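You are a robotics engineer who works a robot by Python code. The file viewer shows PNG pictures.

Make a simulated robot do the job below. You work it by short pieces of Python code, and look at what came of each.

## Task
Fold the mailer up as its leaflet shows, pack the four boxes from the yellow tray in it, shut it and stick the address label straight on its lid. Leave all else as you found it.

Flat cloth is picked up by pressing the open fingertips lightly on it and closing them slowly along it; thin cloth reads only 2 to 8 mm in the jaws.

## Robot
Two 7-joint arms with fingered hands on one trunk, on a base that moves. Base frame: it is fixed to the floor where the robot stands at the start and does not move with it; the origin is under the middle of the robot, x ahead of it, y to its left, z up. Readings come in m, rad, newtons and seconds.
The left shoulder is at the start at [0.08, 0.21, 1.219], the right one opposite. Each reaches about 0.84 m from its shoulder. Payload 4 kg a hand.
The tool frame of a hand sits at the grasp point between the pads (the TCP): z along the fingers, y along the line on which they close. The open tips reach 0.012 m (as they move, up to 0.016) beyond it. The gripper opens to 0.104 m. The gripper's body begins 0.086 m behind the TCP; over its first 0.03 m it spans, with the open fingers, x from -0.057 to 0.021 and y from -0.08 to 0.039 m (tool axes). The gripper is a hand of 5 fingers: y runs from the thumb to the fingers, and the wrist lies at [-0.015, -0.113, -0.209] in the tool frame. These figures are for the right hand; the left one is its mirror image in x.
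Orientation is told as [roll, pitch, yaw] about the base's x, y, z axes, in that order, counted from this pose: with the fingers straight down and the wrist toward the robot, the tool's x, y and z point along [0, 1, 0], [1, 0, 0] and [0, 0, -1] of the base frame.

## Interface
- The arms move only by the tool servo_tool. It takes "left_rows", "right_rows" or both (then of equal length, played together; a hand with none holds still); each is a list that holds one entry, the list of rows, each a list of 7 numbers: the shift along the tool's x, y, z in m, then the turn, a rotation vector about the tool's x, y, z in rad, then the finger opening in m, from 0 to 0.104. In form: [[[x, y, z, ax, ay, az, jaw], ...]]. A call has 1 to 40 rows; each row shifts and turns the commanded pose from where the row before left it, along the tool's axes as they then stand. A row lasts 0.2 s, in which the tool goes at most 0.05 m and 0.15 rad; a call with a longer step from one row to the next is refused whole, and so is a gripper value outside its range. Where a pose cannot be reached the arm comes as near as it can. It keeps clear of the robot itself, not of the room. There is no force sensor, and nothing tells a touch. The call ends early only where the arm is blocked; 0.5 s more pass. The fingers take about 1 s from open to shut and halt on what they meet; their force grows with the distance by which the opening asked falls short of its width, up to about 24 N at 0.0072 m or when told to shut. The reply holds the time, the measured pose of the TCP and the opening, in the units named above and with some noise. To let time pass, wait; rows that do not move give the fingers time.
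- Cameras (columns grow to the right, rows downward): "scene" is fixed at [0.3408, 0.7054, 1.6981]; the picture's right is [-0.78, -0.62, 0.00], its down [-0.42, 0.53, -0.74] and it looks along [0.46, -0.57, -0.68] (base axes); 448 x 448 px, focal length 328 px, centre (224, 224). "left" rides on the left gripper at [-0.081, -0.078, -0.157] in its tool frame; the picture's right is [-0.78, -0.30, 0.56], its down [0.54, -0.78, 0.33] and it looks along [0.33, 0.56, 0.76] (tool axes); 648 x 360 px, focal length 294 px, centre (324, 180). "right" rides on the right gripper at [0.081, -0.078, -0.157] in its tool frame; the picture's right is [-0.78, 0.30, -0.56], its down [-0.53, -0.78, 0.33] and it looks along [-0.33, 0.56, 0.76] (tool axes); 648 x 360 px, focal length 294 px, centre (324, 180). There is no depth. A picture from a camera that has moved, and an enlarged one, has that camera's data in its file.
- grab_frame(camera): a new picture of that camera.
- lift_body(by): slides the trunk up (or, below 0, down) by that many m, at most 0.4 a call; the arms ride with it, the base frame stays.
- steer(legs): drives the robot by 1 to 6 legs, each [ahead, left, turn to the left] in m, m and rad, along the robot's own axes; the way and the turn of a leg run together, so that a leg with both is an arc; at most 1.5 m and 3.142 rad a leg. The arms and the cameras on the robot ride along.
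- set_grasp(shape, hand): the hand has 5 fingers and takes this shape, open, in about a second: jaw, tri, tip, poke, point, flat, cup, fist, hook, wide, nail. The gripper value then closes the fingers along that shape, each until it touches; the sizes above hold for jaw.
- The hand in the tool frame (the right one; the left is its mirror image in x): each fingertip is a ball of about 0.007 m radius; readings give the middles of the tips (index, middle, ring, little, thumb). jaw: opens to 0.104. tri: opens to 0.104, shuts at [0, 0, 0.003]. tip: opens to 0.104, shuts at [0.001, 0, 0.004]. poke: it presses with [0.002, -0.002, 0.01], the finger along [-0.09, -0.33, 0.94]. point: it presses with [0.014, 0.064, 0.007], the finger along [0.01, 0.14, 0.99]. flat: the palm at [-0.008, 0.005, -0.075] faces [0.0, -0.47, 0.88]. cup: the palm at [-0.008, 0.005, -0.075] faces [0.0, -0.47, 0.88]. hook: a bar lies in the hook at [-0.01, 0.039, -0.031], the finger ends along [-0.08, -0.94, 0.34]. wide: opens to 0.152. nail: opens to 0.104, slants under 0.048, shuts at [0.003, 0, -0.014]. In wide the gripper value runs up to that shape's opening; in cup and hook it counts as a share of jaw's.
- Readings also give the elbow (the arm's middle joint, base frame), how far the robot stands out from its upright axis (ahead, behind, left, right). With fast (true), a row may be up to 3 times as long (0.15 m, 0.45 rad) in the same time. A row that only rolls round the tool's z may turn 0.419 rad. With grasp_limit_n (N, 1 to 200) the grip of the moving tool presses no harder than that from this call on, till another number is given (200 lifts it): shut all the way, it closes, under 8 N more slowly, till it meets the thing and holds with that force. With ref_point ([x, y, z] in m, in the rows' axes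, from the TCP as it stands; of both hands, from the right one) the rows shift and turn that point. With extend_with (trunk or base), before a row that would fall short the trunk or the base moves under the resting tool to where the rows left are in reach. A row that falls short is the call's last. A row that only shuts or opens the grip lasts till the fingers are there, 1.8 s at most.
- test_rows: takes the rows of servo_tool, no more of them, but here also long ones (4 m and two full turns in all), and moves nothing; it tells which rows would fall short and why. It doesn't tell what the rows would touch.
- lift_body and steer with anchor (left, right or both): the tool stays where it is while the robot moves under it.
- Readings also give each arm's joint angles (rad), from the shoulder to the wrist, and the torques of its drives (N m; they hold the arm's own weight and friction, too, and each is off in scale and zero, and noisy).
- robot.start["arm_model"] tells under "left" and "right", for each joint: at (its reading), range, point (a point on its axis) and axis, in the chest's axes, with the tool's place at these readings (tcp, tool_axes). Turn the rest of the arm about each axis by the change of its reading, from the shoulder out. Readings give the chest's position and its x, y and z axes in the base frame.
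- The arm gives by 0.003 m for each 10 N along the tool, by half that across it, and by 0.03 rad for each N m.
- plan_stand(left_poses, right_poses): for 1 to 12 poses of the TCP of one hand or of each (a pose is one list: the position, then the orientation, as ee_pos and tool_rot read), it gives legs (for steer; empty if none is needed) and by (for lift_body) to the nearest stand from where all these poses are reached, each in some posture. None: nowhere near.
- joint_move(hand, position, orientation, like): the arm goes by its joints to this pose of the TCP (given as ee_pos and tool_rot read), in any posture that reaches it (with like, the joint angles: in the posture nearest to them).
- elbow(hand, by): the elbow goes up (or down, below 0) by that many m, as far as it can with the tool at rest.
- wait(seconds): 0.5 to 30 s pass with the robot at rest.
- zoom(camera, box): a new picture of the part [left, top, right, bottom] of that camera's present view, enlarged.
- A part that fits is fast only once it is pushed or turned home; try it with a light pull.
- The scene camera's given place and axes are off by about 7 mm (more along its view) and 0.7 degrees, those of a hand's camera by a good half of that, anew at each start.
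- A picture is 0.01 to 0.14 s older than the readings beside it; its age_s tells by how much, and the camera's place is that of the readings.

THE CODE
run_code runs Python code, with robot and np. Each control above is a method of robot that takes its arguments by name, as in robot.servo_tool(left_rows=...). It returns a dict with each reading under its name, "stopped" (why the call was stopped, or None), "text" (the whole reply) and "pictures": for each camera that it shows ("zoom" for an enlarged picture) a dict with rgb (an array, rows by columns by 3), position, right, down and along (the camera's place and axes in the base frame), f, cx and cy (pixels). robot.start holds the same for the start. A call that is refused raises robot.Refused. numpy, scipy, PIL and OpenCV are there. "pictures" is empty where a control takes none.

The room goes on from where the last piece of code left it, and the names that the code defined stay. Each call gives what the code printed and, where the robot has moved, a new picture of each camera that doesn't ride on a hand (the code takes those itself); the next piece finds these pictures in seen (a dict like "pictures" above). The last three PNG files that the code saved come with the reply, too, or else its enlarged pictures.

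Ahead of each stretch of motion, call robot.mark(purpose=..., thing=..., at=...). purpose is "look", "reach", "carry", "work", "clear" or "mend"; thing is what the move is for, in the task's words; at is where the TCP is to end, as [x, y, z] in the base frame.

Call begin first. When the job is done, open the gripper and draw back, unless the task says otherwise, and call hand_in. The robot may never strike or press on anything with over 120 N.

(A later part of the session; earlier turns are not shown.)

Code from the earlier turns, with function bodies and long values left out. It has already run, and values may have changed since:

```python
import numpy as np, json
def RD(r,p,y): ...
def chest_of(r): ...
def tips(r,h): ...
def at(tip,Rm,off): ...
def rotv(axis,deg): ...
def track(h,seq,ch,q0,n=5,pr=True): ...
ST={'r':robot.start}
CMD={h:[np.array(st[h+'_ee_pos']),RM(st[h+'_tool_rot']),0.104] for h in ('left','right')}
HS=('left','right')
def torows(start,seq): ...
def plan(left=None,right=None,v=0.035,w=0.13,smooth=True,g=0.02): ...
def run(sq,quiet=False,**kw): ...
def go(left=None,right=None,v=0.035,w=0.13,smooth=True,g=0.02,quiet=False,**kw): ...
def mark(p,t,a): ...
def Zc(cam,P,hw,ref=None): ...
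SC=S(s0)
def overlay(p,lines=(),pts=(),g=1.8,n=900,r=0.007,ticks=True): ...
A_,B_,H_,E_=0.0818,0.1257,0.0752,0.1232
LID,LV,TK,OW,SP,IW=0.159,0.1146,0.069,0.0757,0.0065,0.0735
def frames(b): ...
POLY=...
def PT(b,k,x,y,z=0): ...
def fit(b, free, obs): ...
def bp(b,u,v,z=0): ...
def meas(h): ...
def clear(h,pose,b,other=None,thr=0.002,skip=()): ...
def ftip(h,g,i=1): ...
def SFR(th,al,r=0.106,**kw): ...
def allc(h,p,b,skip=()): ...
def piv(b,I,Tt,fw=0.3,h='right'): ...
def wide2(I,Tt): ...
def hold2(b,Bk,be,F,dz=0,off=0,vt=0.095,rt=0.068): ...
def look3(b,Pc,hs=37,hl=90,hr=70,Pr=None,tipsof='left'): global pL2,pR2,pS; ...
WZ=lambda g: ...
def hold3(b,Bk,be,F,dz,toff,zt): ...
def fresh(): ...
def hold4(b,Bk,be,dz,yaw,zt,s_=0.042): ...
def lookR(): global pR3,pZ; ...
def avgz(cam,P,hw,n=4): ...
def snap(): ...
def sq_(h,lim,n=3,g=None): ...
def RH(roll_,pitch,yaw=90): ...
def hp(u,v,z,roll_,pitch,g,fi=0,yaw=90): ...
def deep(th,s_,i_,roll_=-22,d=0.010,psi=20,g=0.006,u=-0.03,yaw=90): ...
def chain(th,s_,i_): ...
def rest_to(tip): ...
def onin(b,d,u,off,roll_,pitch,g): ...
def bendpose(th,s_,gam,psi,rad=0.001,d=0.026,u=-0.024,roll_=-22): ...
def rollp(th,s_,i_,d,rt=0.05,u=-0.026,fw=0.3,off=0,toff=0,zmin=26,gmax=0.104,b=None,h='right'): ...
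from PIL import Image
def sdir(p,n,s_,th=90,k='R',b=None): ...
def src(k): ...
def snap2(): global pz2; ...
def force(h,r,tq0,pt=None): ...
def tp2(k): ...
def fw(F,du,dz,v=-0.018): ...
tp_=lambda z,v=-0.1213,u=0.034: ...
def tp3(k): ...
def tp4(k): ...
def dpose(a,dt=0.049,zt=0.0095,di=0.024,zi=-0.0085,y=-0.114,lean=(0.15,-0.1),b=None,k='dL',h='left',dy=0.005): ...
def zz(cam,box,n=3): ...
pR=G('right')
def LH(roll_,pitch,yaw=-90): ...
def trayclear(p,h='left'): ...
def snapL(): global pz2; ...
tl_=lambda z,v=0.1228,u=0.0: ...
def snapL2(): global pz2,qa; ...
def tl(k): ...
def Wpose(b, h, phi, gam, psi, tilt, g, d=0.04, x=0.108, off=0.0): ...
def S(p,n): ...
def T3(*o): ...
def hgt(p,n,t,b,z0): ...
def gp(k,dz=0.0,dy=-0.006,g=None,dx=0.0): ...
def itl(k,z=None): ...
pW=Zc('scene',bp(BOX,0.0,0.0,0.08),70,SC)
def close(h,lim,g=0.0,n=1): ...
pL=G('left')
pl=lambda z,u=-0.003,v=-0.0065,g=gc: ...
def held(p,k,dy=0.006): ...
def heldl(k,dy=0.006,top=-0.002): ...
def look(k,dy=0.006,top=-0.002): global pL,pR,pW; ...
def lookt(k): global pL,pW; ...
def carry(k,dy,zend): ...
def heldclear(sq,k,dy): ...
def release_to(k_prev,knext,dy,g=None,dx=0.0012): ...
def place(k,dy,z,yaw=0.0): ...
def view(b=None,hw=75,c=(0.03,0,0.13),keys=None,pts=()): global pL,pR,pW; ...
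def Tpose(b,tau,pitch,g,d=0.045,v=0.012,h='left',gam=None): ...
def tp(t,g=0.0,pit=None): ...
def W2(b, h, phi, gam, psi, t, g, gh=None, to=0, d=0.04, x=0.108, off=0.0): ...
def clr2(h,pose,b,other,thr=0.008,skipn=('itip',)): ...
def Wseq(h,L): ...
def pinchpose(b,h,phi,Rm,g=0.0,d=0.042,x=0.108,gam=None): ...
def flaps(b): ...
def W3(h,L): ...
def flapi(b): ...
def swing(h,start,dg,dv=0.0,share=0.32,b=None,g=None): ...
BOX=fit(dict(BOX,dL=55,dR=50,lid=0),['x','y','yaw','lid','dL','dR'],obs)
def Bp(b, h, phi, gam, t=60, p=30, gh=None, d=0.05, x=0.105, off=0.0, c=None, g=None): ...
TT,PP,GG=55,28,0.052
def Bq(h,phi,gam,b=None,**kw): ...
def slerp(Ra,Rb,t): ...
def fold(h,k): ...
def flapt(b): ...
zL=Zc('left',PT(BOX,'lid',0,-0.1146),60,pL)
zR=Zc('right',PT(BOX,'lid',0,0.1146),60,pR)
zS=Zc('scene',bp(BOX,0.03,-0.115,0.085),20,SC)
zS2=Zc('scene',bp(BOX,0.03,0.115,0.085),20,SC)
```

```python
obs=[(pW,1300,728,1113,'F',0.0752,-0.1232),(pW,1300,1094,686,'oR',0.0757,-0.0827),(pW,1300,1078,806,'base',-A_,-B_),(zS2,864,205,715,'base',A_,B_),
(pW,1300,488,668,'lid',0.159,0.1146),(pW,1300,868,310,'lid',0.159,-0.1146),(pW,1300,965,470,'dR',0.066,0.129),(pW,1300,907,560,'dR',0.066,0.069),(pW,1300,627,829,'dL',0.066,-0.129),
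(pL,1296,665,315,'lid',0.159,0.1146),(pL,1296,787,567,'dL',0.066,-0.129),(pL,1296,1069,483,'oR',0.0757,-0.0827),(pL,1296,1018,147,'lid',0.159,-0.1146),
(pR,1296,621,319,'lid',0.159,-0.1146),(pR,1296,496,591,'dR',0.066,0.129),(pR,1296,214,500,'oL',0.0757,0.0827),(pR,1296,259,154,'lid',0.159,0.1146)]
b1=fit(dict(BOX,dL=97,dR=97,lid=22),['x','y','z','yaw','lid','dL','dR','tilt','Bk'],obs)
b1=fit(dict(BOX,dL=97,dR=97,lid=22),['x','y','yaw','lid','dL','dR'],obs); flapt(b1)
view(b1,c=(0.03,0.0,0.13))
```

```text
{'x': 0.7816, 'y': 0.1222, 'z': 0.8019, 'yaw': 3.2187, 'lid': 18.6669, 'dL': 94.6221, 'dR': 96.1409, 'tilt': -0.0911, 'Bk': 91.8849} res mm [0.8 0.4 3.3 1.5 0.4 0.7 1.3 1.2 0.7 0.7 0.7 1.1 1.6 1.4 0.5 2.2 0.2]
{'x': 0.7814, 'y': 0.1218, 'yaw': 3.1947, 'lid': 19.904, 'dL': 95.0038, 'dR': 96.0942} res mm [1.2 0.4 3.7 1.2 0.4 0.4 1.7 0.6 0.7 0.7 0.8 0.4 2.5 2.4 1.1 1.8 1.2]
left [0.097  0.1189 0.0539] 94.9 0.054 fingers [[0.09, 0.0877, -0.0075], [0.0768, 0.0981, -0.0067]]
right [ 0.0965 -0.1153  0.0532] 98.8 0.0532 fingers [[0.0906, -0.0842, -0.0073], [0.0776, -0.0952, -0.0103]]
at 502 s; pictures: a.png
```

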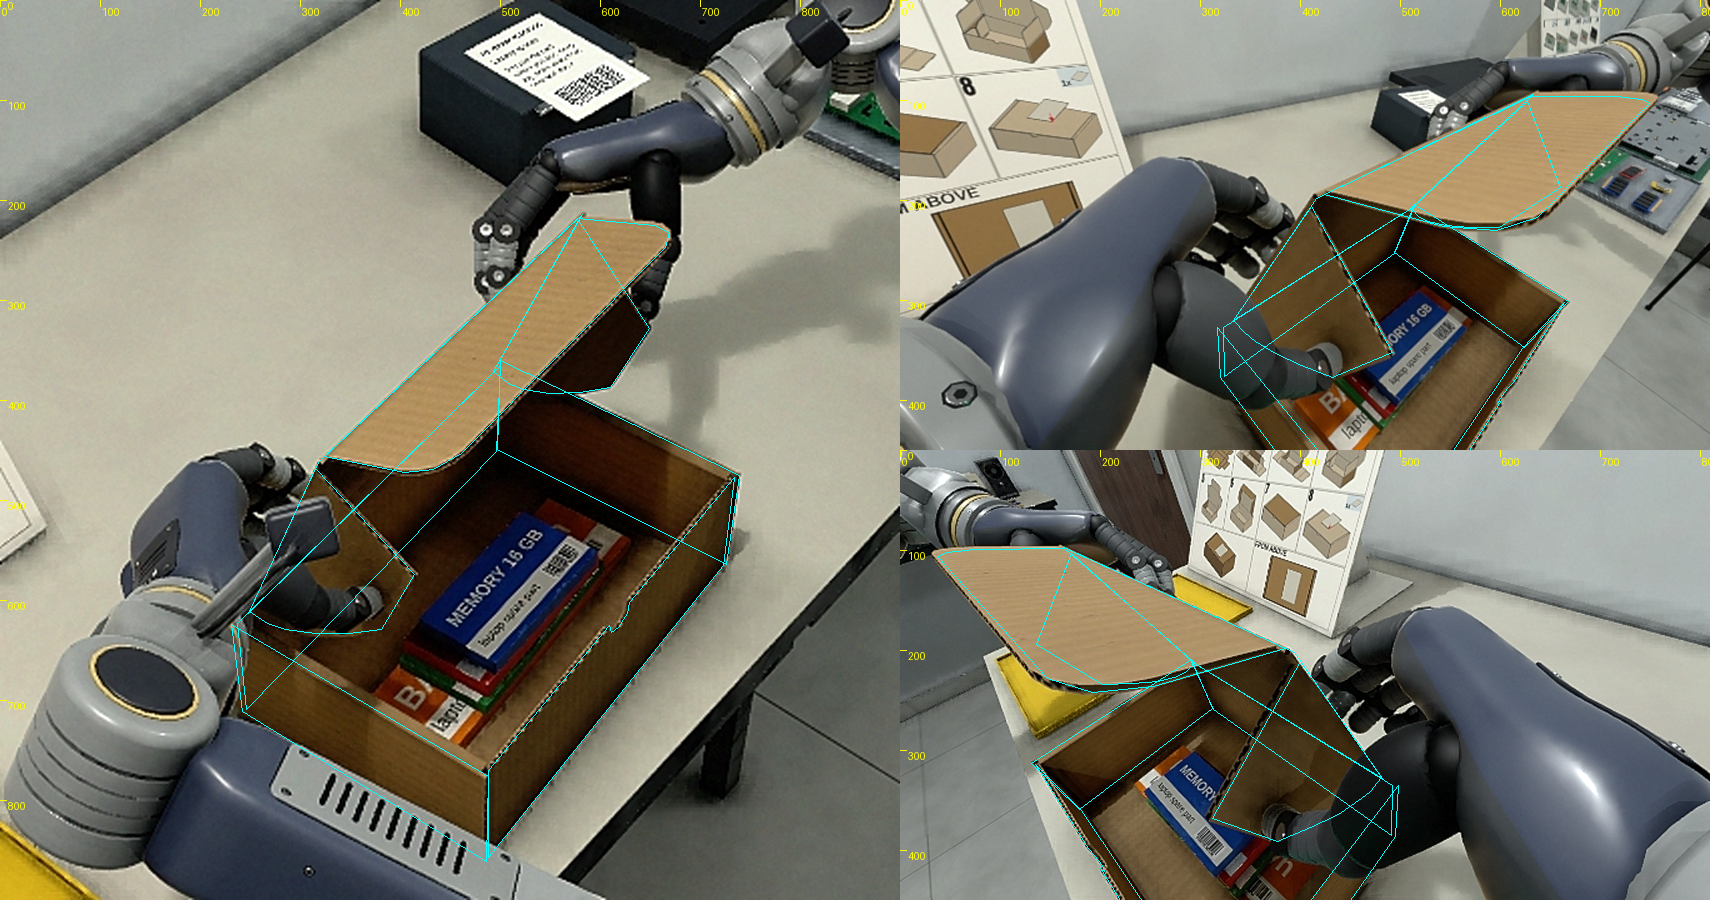

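```python
BOX=dict(b1)
def Fq(h,gam,x,g,gh,v=0.0862,z=-0.0062,b=None,t=None):
    b=b or BOX; sg=1 if h=='left' else -1; bb=dict(b,lid=gam+90-b['Bk']); F=frames(bb)['lid']
    I=(F@np.array([x,sg*v,z,1]))[:3]; Rm=rotv([0,0,1],b['yaw'])@rotv([0,1,0],-gh)@rotv([1,0,0],-sg*(t or TT))@RD(0,PP,0)
    return (at(I,Rm,ftip(h,g,0)),Rm,g)
for h in HS: print(Fq(h,20.7,0.09,0.052,28)[0]-CMD[h][0])
L=[(28,0.0885,0.050,33),(35,0.087,0.048,38),(43,0.0855,0.047,44)]
for h in HS:
    q=Fq(h,*L[-1]); bb=dict(BOX,lid=42.2); print(clr2(h,q,bb,None,skipn=('ttip',)),(np.linalg.inv(frames(bb)['lid'])@np.r_[q[0]+q[1]@ftip(h,q[2],4),1])[:3].round(4))
r=go(left=[Fq('left',*w,v=0.087) for w in L],right=[Fq('right',*w,v=0.0855) for w in L],v=0.008,w=0.08)
view(flapt(dict(BOX,lid=40.5)),c=(0.02,0.0,0.11),hw=68)
```

```text
[-0.0015 -0.0028  0.0001]
[-0.0008 -0.0007  0.0001]
lid:itip -2, lid:mtip -2, lid:rtip 0, dL:rtip 3  [0.0968 0.1142 0.0494]
lid:itip -2, lid:mtip -2, lid:rtip 0, dR:rtip 3  [ 0.0968 -0.1142  0.0494]
left P [0.7804 0.2266 0.93  ] err mm [-0.4  0.   1. ] rot err deg [ 0.  0. -0.] gap 0.0467 q [ 0.04  0.3   0.29  1.54  1.12 -1.39 -0.58] tq [ 0.   8.2 -1.4  5.9  1.   0.1 -0. ]
right P [0.7934 0.0172 0.93  ] err mm [ 1.  -1.8  1. ] rot err deg [-0.2 -0.3 -0.1] gap 0.0449 q [ 0.51  0.43 -0.35  1.38  1.34 -1.32 -0.6 ] tq [-0.7  9.5 -0.2  4.   0.8  0.3  0. ]
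left [0.0953 0.1141 0.0486] 101.1 0.0486 fingers [[0.0857, 0.0859, -0.0049], [0.0728, 0.0964, -0.0062]]
right [ 0.0933 -0.1157  0.0457] 99.8 0.0457 fingers [[0.0856, -0.0864, -0.0054], [0.072, -0.097, -0.0063]]
at 504 s; pictures: scene, a.png
```

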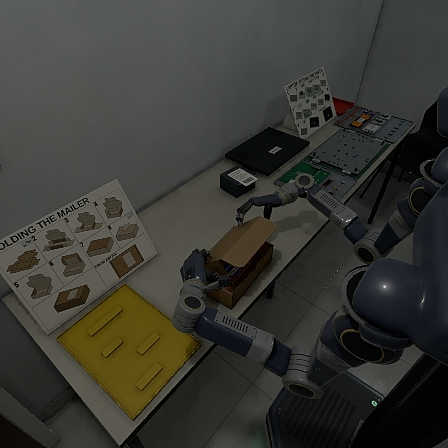

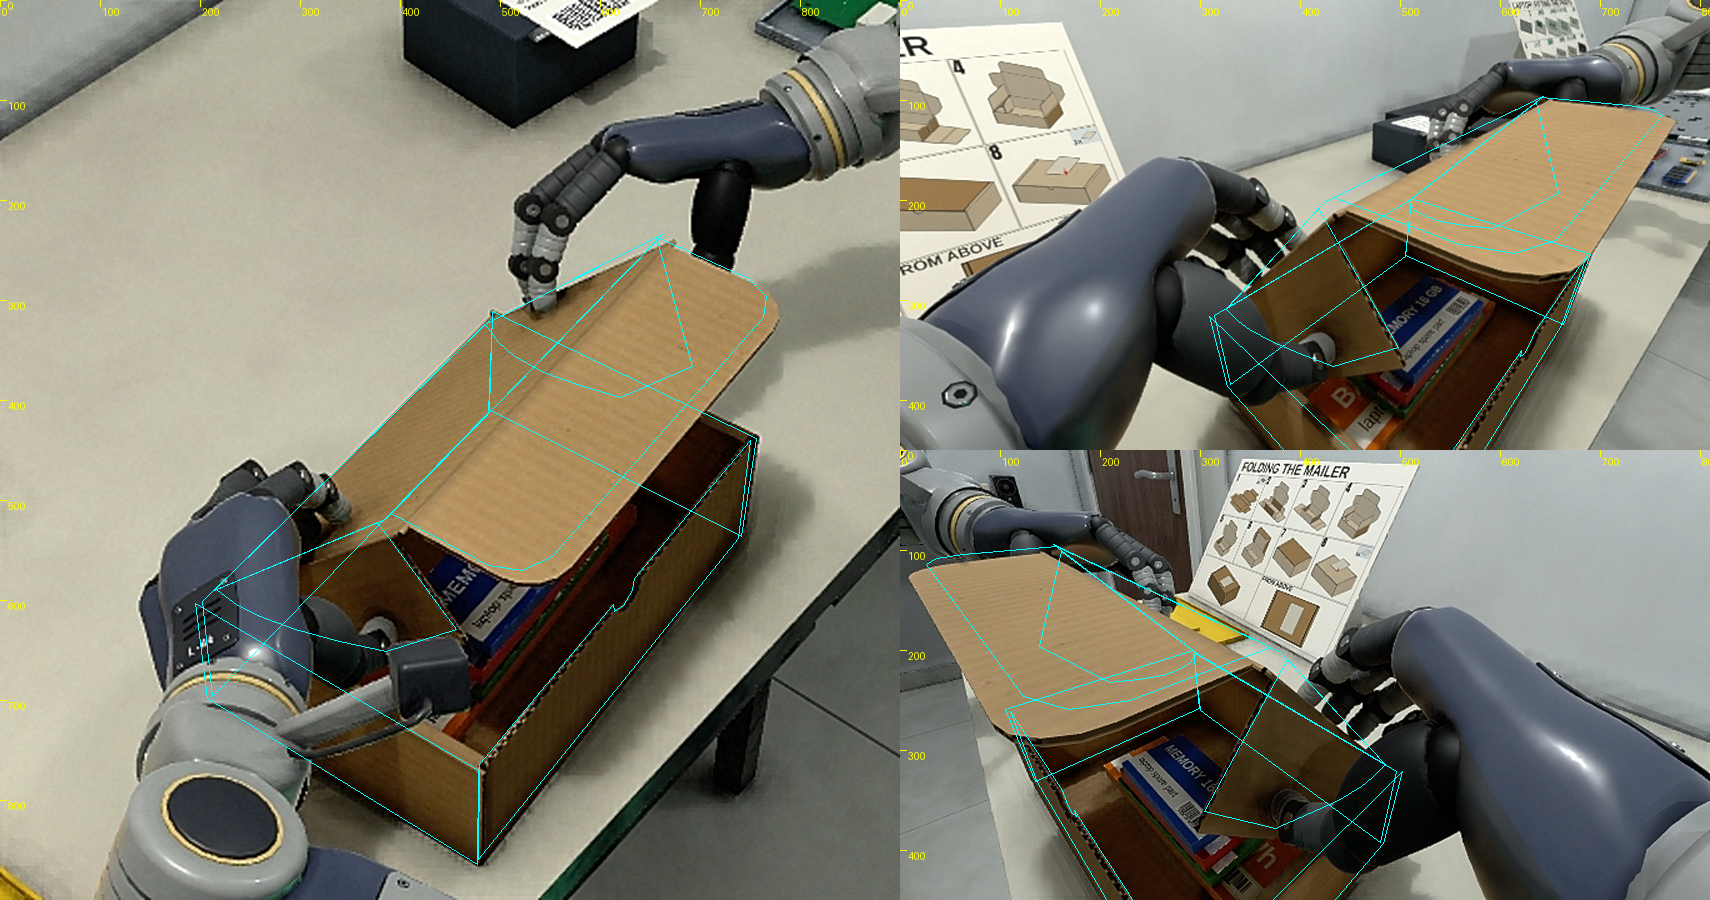

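```python
BOX=dict(BOX,x=BOX['x']-0.001,dL=88,dR=88)
L=[((47,0.085,0.047,47),0.090),((51,0.085,0.046,49),0.097),((56,0.085,0.044,50),0.102)]
for h in HS:
    for w,v in L:
        q=Fq(h,*w,v=v); bb=dict(BOX,lid=w[0]+1-0.8); print(clr2(h,q,bb,None,thr=0.01,skipn=()))
r=go(left=[Fq('left',*w,v=v) for w,v in L],right=[Fq('right',*w,v=v) for w,v in L],v=0.007,w=0.08)
view(dict(BOX,lid=56),c=(0.01,0.0,0.10),hw=65); print(r['left_fingertips'],r['right_fingertips'])
```

```text
lid:mtip -1, lid:itip -1, lid:rtip 1, dL:ttip -7, dL:rtip 1, dL:tip_ 8 
lid:mtip -1, lid:itip -1, lid:rtip 1, dL:ttip -1, dL:rtip 1, dL:mtip 2 
lid:mtip -2, lid:itip -1, lid:rtip 3, dL:mtip -2, dL:rtip 3, dL:ttip 4 
lid:mtip -1, lid:itip -1, lid:rtip 1, dR:ttip -7, dR:rtip 1, dR:tip_ 8 
lid:mtip -1, lid:itip -1, lid:rtip 1, dR:ttip -1, dR:rtip 1, dR:mtip 2 
lid:mtip -2, lid:itip -1, lid:rtip 3, dR:mtip -2, dR:rtip 3, dR:ttip 4 
left P [0.7673 0.239  0.9136] err mm [-1.3 -1.4  0.1] rot err deg [-0.3  0.  -0.5] gap 0.0451 q [ 0.06  0.22  0.32  1.53  1.21 -1.37 -0.76] tq [ 1.6  6.1 -0.2  5.5  0.5  0.  -0.1]
right P [0.7805 0.0017 0.914 ] err mm [-1.3 -0.8  0.5] rot err deg [ 0.1 -0.2  0.3] gap 0.0436 q [ 0.55  0.36 -0.31  1.37  1.39 -1.34 -0.79] tq [ 1.1  8.5  0.4  4.   0.4 -0.   0. ]
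[[-0.0069, 0.0281, 0.0041], [0.0114, 0.0302, 0.0038], [0.0274, 0.0301, 0.001], [0.0421, 0.032, -0.012], [-0.0007, -0.0293, 0.0033]] [[0.0058, 0.0292, 0.0043], [-0.0111, 0.03, 0.0041], [-0.0275, 0.0285, 0.0002], [-0.0413, 0.0308, -0.0127], [0.0004, -0.0294, 0.0037]]
at 506 s; pictures: scene, a.png
```

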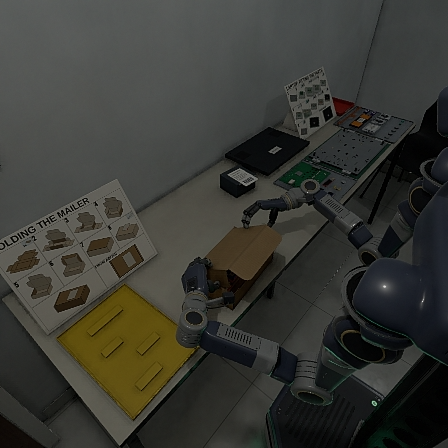

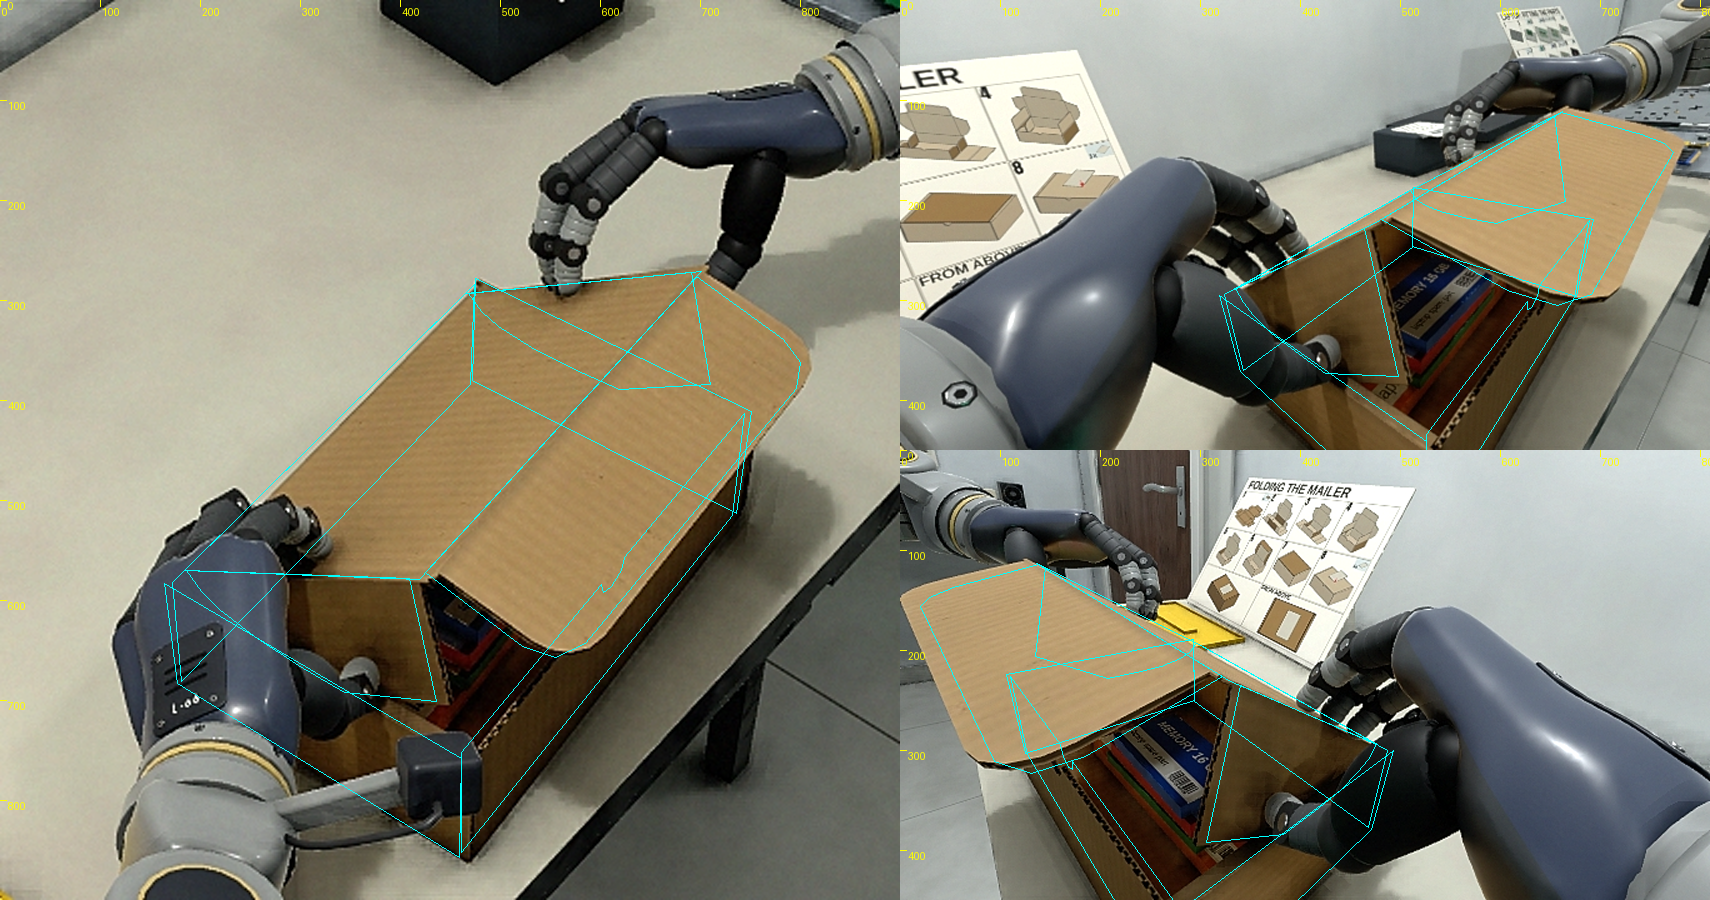

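```python
Image.fromarray(overlay(pW,[],[],n=1300,g=2.6)).save('a.png')
Image.fromarray(np.vstack([overlay(pL,[],[],n=1296,g=2.0),overlay(pR,[],[],n=1296,g=1.8)])).save('b.png')
```

```text
at 506 s; pictures: a.png, b.png
```

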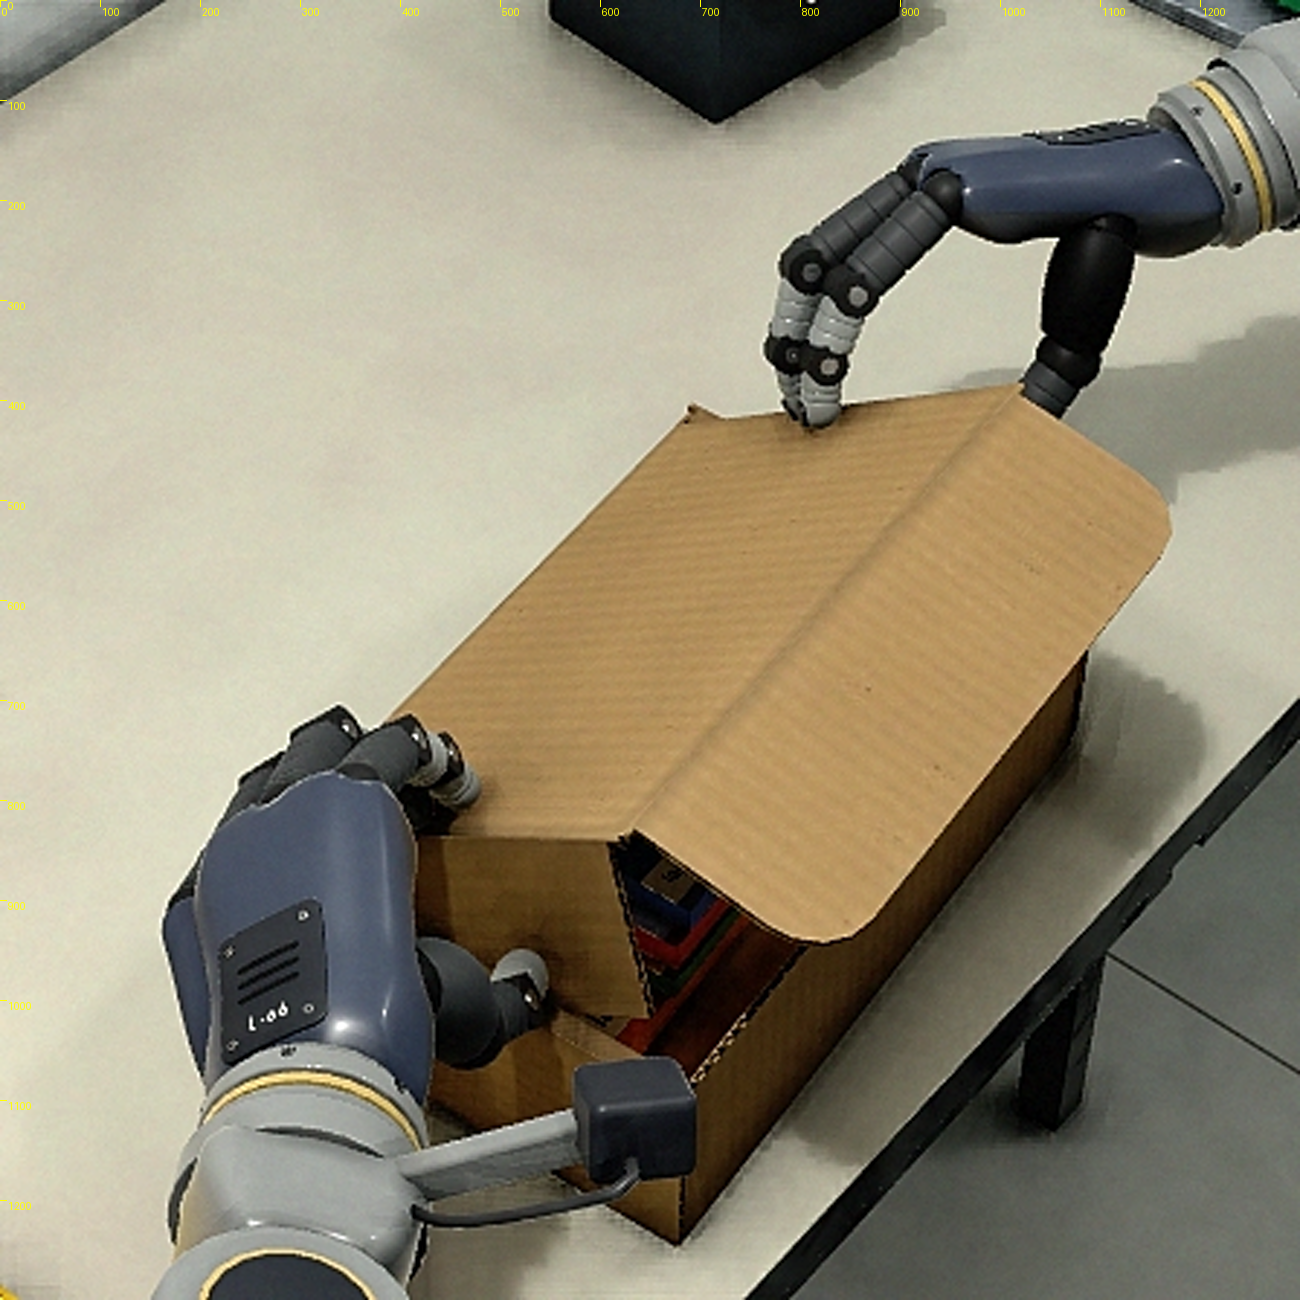

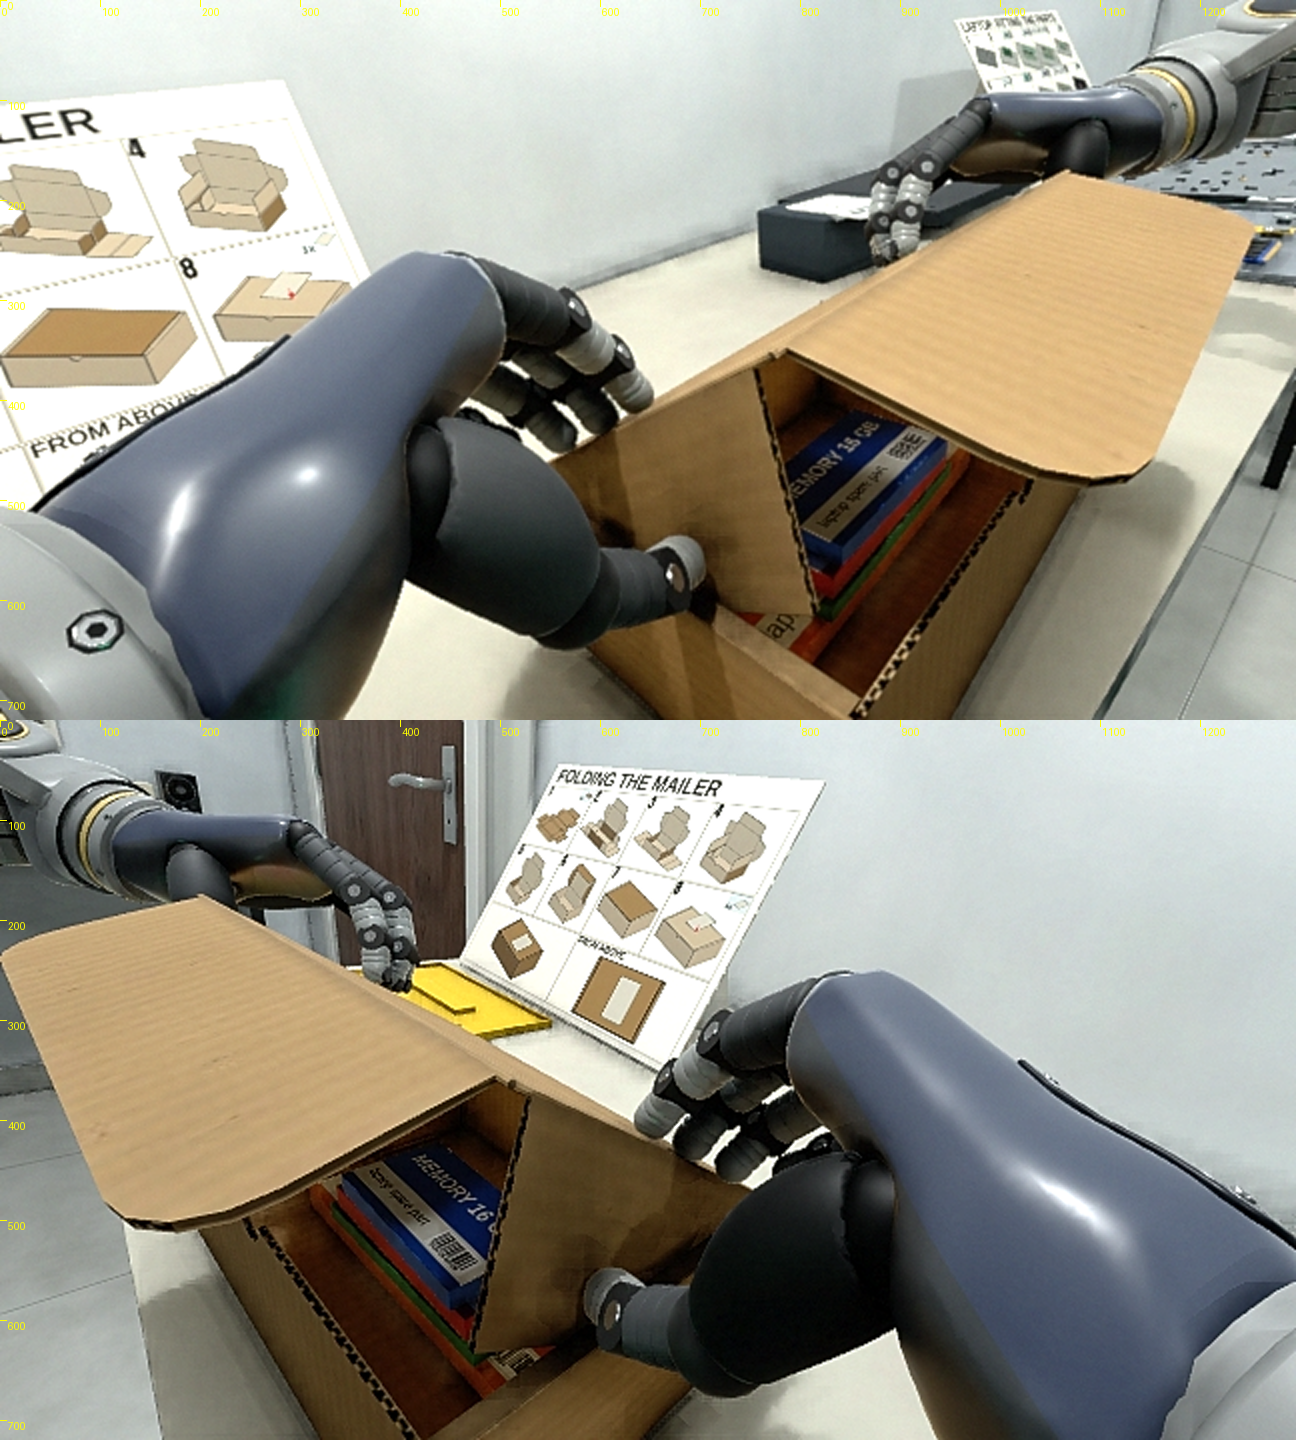

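```python
obs=[(pW,1300,678,1245,'base',-A_,B_),(pW,1300,1076,738,'base',-A_,-B_),(pW,1300,692,407,'oR',0.0757,0.0827),
(pW,1300,622,840,'lid',0.159,0.1146),(pW,1300,1019,386,'lid',0.159,-0.1146),(pW,1300,653,1016,'dL',0.066,-0.129),
(pL,1296,775,358,'lid',0.159,0.1146),(pL,1296,816,613,'dL',0.066,-0.129),(pL,1296,1066,173,'lid',0.159,-0.1146),(pL,1296,1150,461,'tuck',0.069,0.09),
(pR,1296,512,364,'lid',0.159,-0.1146),(pR,1296,473,632,'dR',0.066,0.129),(pR,1296,200,178,'lid',0.159,0.1146),(pR,1296,104,478,'tuck',0.069,-0.09)]
BOX=fit(dict(BOX,lid=55),['x','y','yaw','lid','dL','dR','tuck'],obs); G0=BOX['lid']+BOX['Bk']-90; print(G0)
def Kq(gam,tau,pitch,g=None,d=0.04,v=-0.012,off=0.0,c=0.0,b=None):
    # right thumb on the tuck's outer face; fingers c above the lid
    b=b or BOX; bb=dict(b,lid=gam+90-b['Bk'],tuck=tau); F=frames(bb)
    Tt=(F['tuck']@np.array([d,v,-0.0092-off,1]))[:3]; Rm=RD(0,pitch,b['yaw']); fi=np.linalg.inv(F['lid'])
    loc=lambda g_,i:(fi@np.r_[at(Tt,Rm,ftip('right',g_,4))+Rm@ftip('right',g_,i),1])[:3]
    return (at(Tt,Rm,ftip('right',g,4)),Rm,g),bb,loc(g,1)
r=ST['r']; ch=chest_of(r); seq=[]
BS=(at(bp(BOX,0.0925,0.004,0.056),RD(0,0,BOX['yaw']-85),np.array([-0.004,0,0.003])),RD(0,0,BOX['yaw']-85),0.0)
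print('backstop',BS[0],clr2('left',BS,BOX,None,thr=0.012,skipn=()))
for w in ((G0,50,8,0.06),(G0,70,6,0.055),(G0,90,0,0.05),(G0,107,-8,0.048),(64,107,-15,0.047),(72,107,-22,0.047)):
    q,bb,fl=Kq(*w); seq.append((str(np.round(w[:2])),q[0],q[1])); tip=np.linalg.inv(frames(bb)['base'])@np.r_[PT(bb,'tuck',0.069,0),1]
    print(np.round(w,3),q[0].round(3),'finger',fl.round(4),'tip',tip[:3].round(4),clr2('right',q,bb,BS,thr=0.012,skipn=()),'|now',clear('right',q,bb,meas('left'),thr=0.02,skip=tuple(POLY)))
print(track('right',seq,ch,np.array(r['right_joint angles']),pr=False))
print(track('left',[('bs',BS[0],BS[1])],ch,np.array(r['left_joint angles']),pr=False))
view(c=(0.01,0.0,0.10),hw=65)
```

```text
{'x': 0.775, 'y': 0.1219, 'yaw': 3.8213, 'lid': 55.1993, 'dL': 88.079, 'dR': 88.6352, 'tuck': 46.0854} res mm [0.8 2.9 1.  0.3 1.8 1.3 0.8 1.4 1.2 1.4 1.4 0.8 1.4 1.6]
55.999287793933405
backstop [0.871  0.1327 0.86  ] Bk:itip 2, Bk:tip_ 2, Bk:idip 2, lid:tip_ 2, lid:imid 3, lid:idip 4 
[55.999 50.     8.     0.06 ] [0.723 0.106 0.96 ] finger [ 0.123  -0.023  -0.0077] tip [-0.1174  0.      0.1451] lid:mtip -1, lid:itip -0, lid:rtip 3, tuck:ttip 0  |now 
[55.999 70.     6.     0.055] [0.724 0.106 0.948] finger [ 0.1182 -0.023   0.002 ] tip [-0.1069  0.      0.1235] lid:rtip -7, lid:itip -7, lid:mtip -6, tuck:ttip 0  |now 
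[55.999 90.     0.     0.05 ] [0.729 0.107 0.94 ] finger [ 0.1129 -0.023   0.0039] tip [-0.0897  0.      0.1069] lid:rtip -8, lid:itip -5, lid:mtip -4, tuck:ttip 0  |now 
[ 55.999 107.     -8.      0.048] [0.737 0.107 0.937] finger [ 0.1079 -0.023  -0.0011] tip [-0.0712  0.      0.0981] lid:mtip -7, lid:itip -7, lid:rtip -4, tuck:ttip 0, tuck:tip_ 11  |now 
[ 64.    107.    -15.      0.047] [0.729 0.107 0.919] finger [ 0.1079 -0.023   0.0004] tip [-0.073   0.      0.0767] lid:itip -8, lid:mtip -8, lid:rtip -6, tuck:ttip 0, tuck:tip_ 11  |now 
[ 72.    107.    -22.      0.047] [0.725 0.107 0.9  ] finger [ 0.1072 -0.023   0.0012] tip [-0.0717  0.      0.0553] F:ttip 0, lid:itip -7, lid:mtip -7, lid:rtip -6, tuck:ttip 0, tuck:tip_ 10  |now 
['[56. 50.] 0.000 m0.11(j6)', '[56. 70.] 0.000 m0.12(j6)', '[56. 90.] 0.000 m0.19(j6)', '[ 56. 107.] 0.000 m0.31(j6)', '[ 64 107] 0.000 m0.46(j6)', '[ 72 107] 0.000 m0.64(j4)']
['bs 0.000 m0.53(j6)']
at 506 s; pictures: a.png
```

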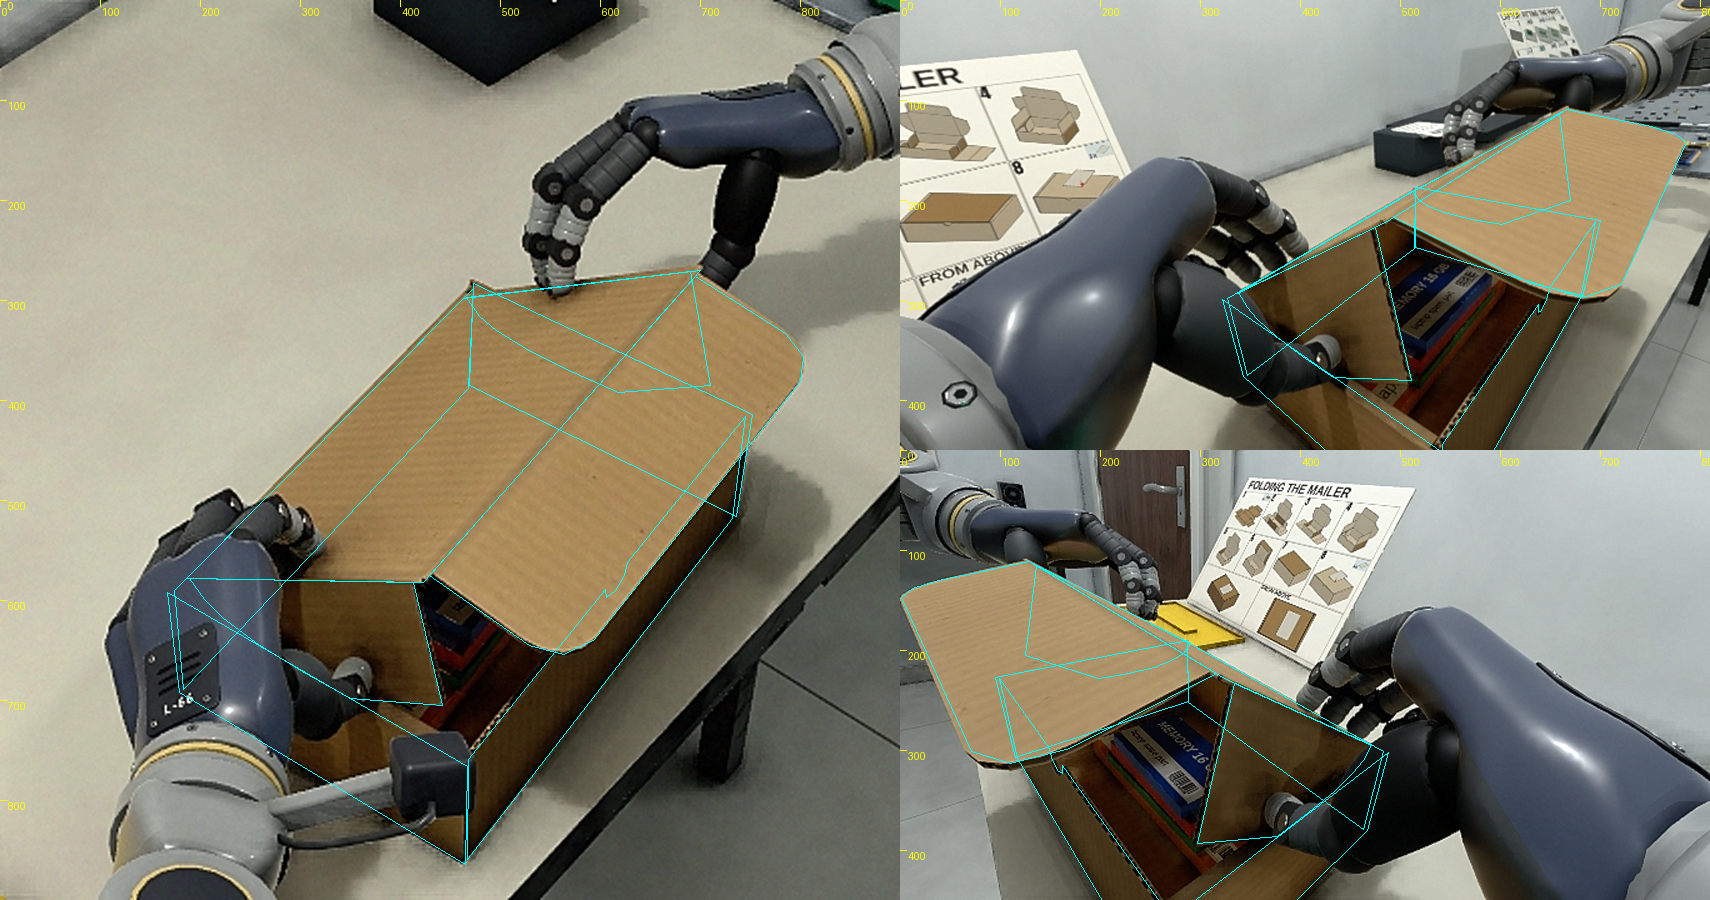

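```python
ev=rotv([0,0,1],BOX['yaw'])@np.array([0,1.,0]); eu=rotv([0,0,1],BOX['yaw'])@np.array([1.,0,0]); ez=np.array([0,0,1.])
K0=Kq(G0,46,2,0.066,d=0.045,off=0.001)[0]
P,Rm,g=CMD['right']
rp=[(P-0.012*ev+0.004*eu+0.012*ez,Rm,0.046),(P-0.022*ev+0.06*ez,slerp(Rm,K0[1],0.3),0.052),(P-0.025*eu+0.015*ev+0.092*ez,slerp(Rm,K0[1],0.7),0.06),(K0[0]+0.022*ez-0.012*ev,K0[1],0.066),K0]
sqR=plan(right=rp,v=0.03,w=0.13)
for i,q in enumerate(sqR['right']): print(i,clr2('right',q,BOX,meas('left'),thr=0.008,skipn=()))
P,Rm,g=CMD['left']
BS=(at(bp(BOX,0.0915,0.004,0.056),RD(0,0,BOX['yaw']-85),np.array([-0.004,0,0.003])),RD(0,0,BOX['yaw']-85),0.002)
lp=[(P+0.012*ev+0.004*eu+0.012*ez,Rm,0.044),(P+0.022*ev+0.035*eu+0.035*ez,slerp(Rm,BS[1],0.35),0.03),(bp(BOX,0.095,0.085,0.12),slerp(Rm,BS[1],0.8),0.012),(BS[0]+0.012*eu+0.02*ev+0.015*ez,BS[1],0.002),(BS[0]+0.005*eu,BS[1],0.002),BS]
sqL=plan(left=lp,v=0.03,w=0.13)
for i,q in enumerate(sqL['left']): print(i,clr2('left',q,BOX,K0,thr=0.008,skipn=()))
print(robot.test_rows(right_rows=[torows(CMD['right'],sqR['right'])])['text'][:60],robot.test_rows(left_rows=[torows(CMD['left'],sqL['left'])])['text'][:60])
Image.new('RGB',(8,8)).save('a.png')
```

```text
0  
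1  
2  
3  
4  
5  
6  
7  
8  
9  
10  
11 tuck:ttip 1 
0  
1  
2  
3  
4  
5  
6  
7  
8  
9  
10  
11  
12 Bk:tip_ 8, Bk:itip 8, lid:tip_ 8 
13 Bk:tip_ 1, Bk:itip 1, Bk:idip 1, lid:tip_ 1, lid:imid 3, lid:idip 3 
every row is in reach
right fingertips at the last pose, as  every row is in reach
left fingertips at the last pose, as n
at 506 s; pictures: scene, a.png
```

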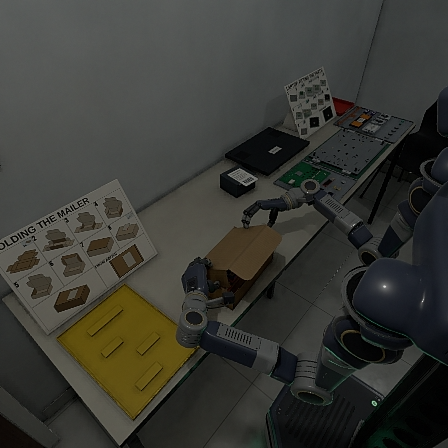

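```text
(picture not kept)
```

```python
mark('reach','tuck flap',K0[0]); r=run(sqR)
view(c=(0.01,0.0,0.10),hw=65)
```

```text
right P [0.7214 0.1069 0.9683] err mm [0.6 0.6 1. ] rot err deg [ 0.2 -0.  -0. ] gap 0.0648 q [ 0.04  0.66 -0.78  1.87  0.09 -1.86  0.72] tq [-0.2  9.4  1.1  3.3 -0.4  1.   0. ]
at 508 s; pictures: scene, a.png
```

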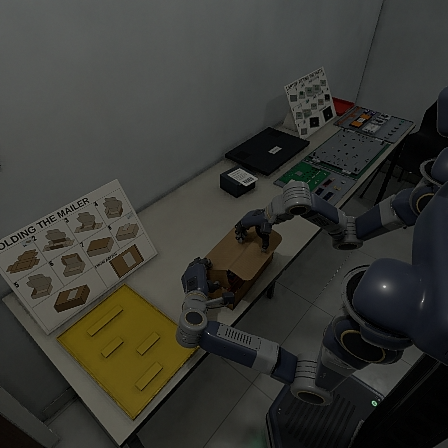

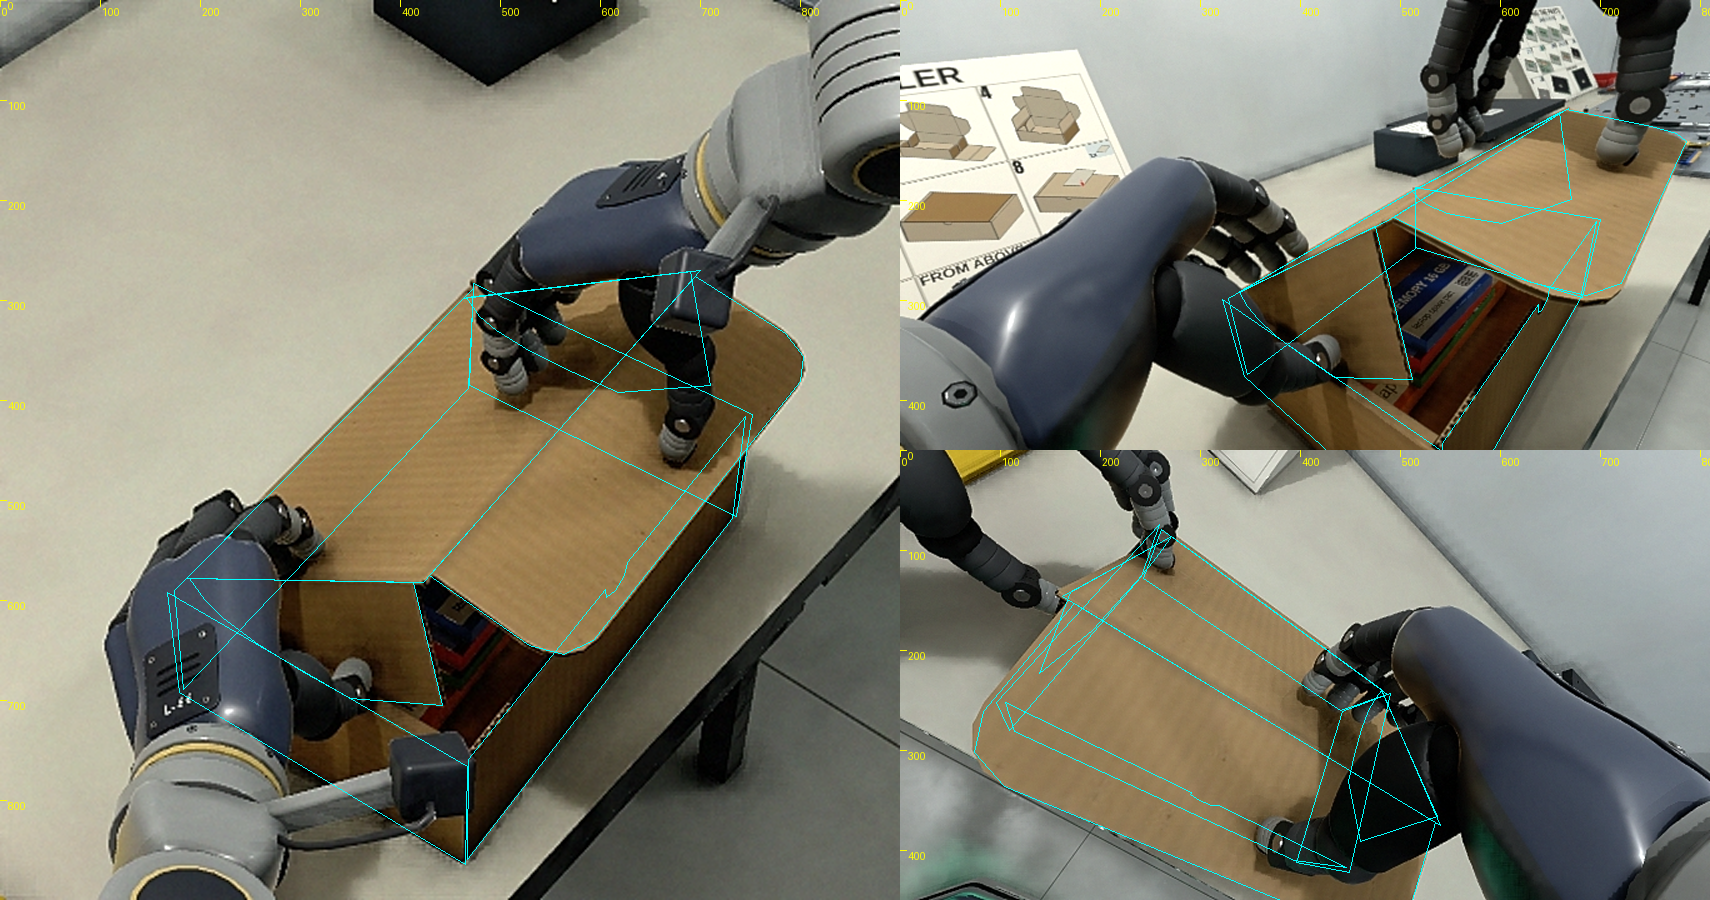

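```python
mark('reach','mailer back wall',BS[0]); r=run(sqL)
view(c=(0.01,0.0,0.10),hw=65)
```

```text
left P [0.8684 0.1317 0.86  ] err mm [-1.6 -1.  -0. ] rot err deg [ 0.  -0.1 -0.1] gap 0.0 q [-0.12  0.96 -0.13  0.7   0.72 -1.42 -1.24] tq [ 1.  14.2  0.5  6.2  0.7  0.2 -0.1]
at 511 s; pictures: scene, a.png
```

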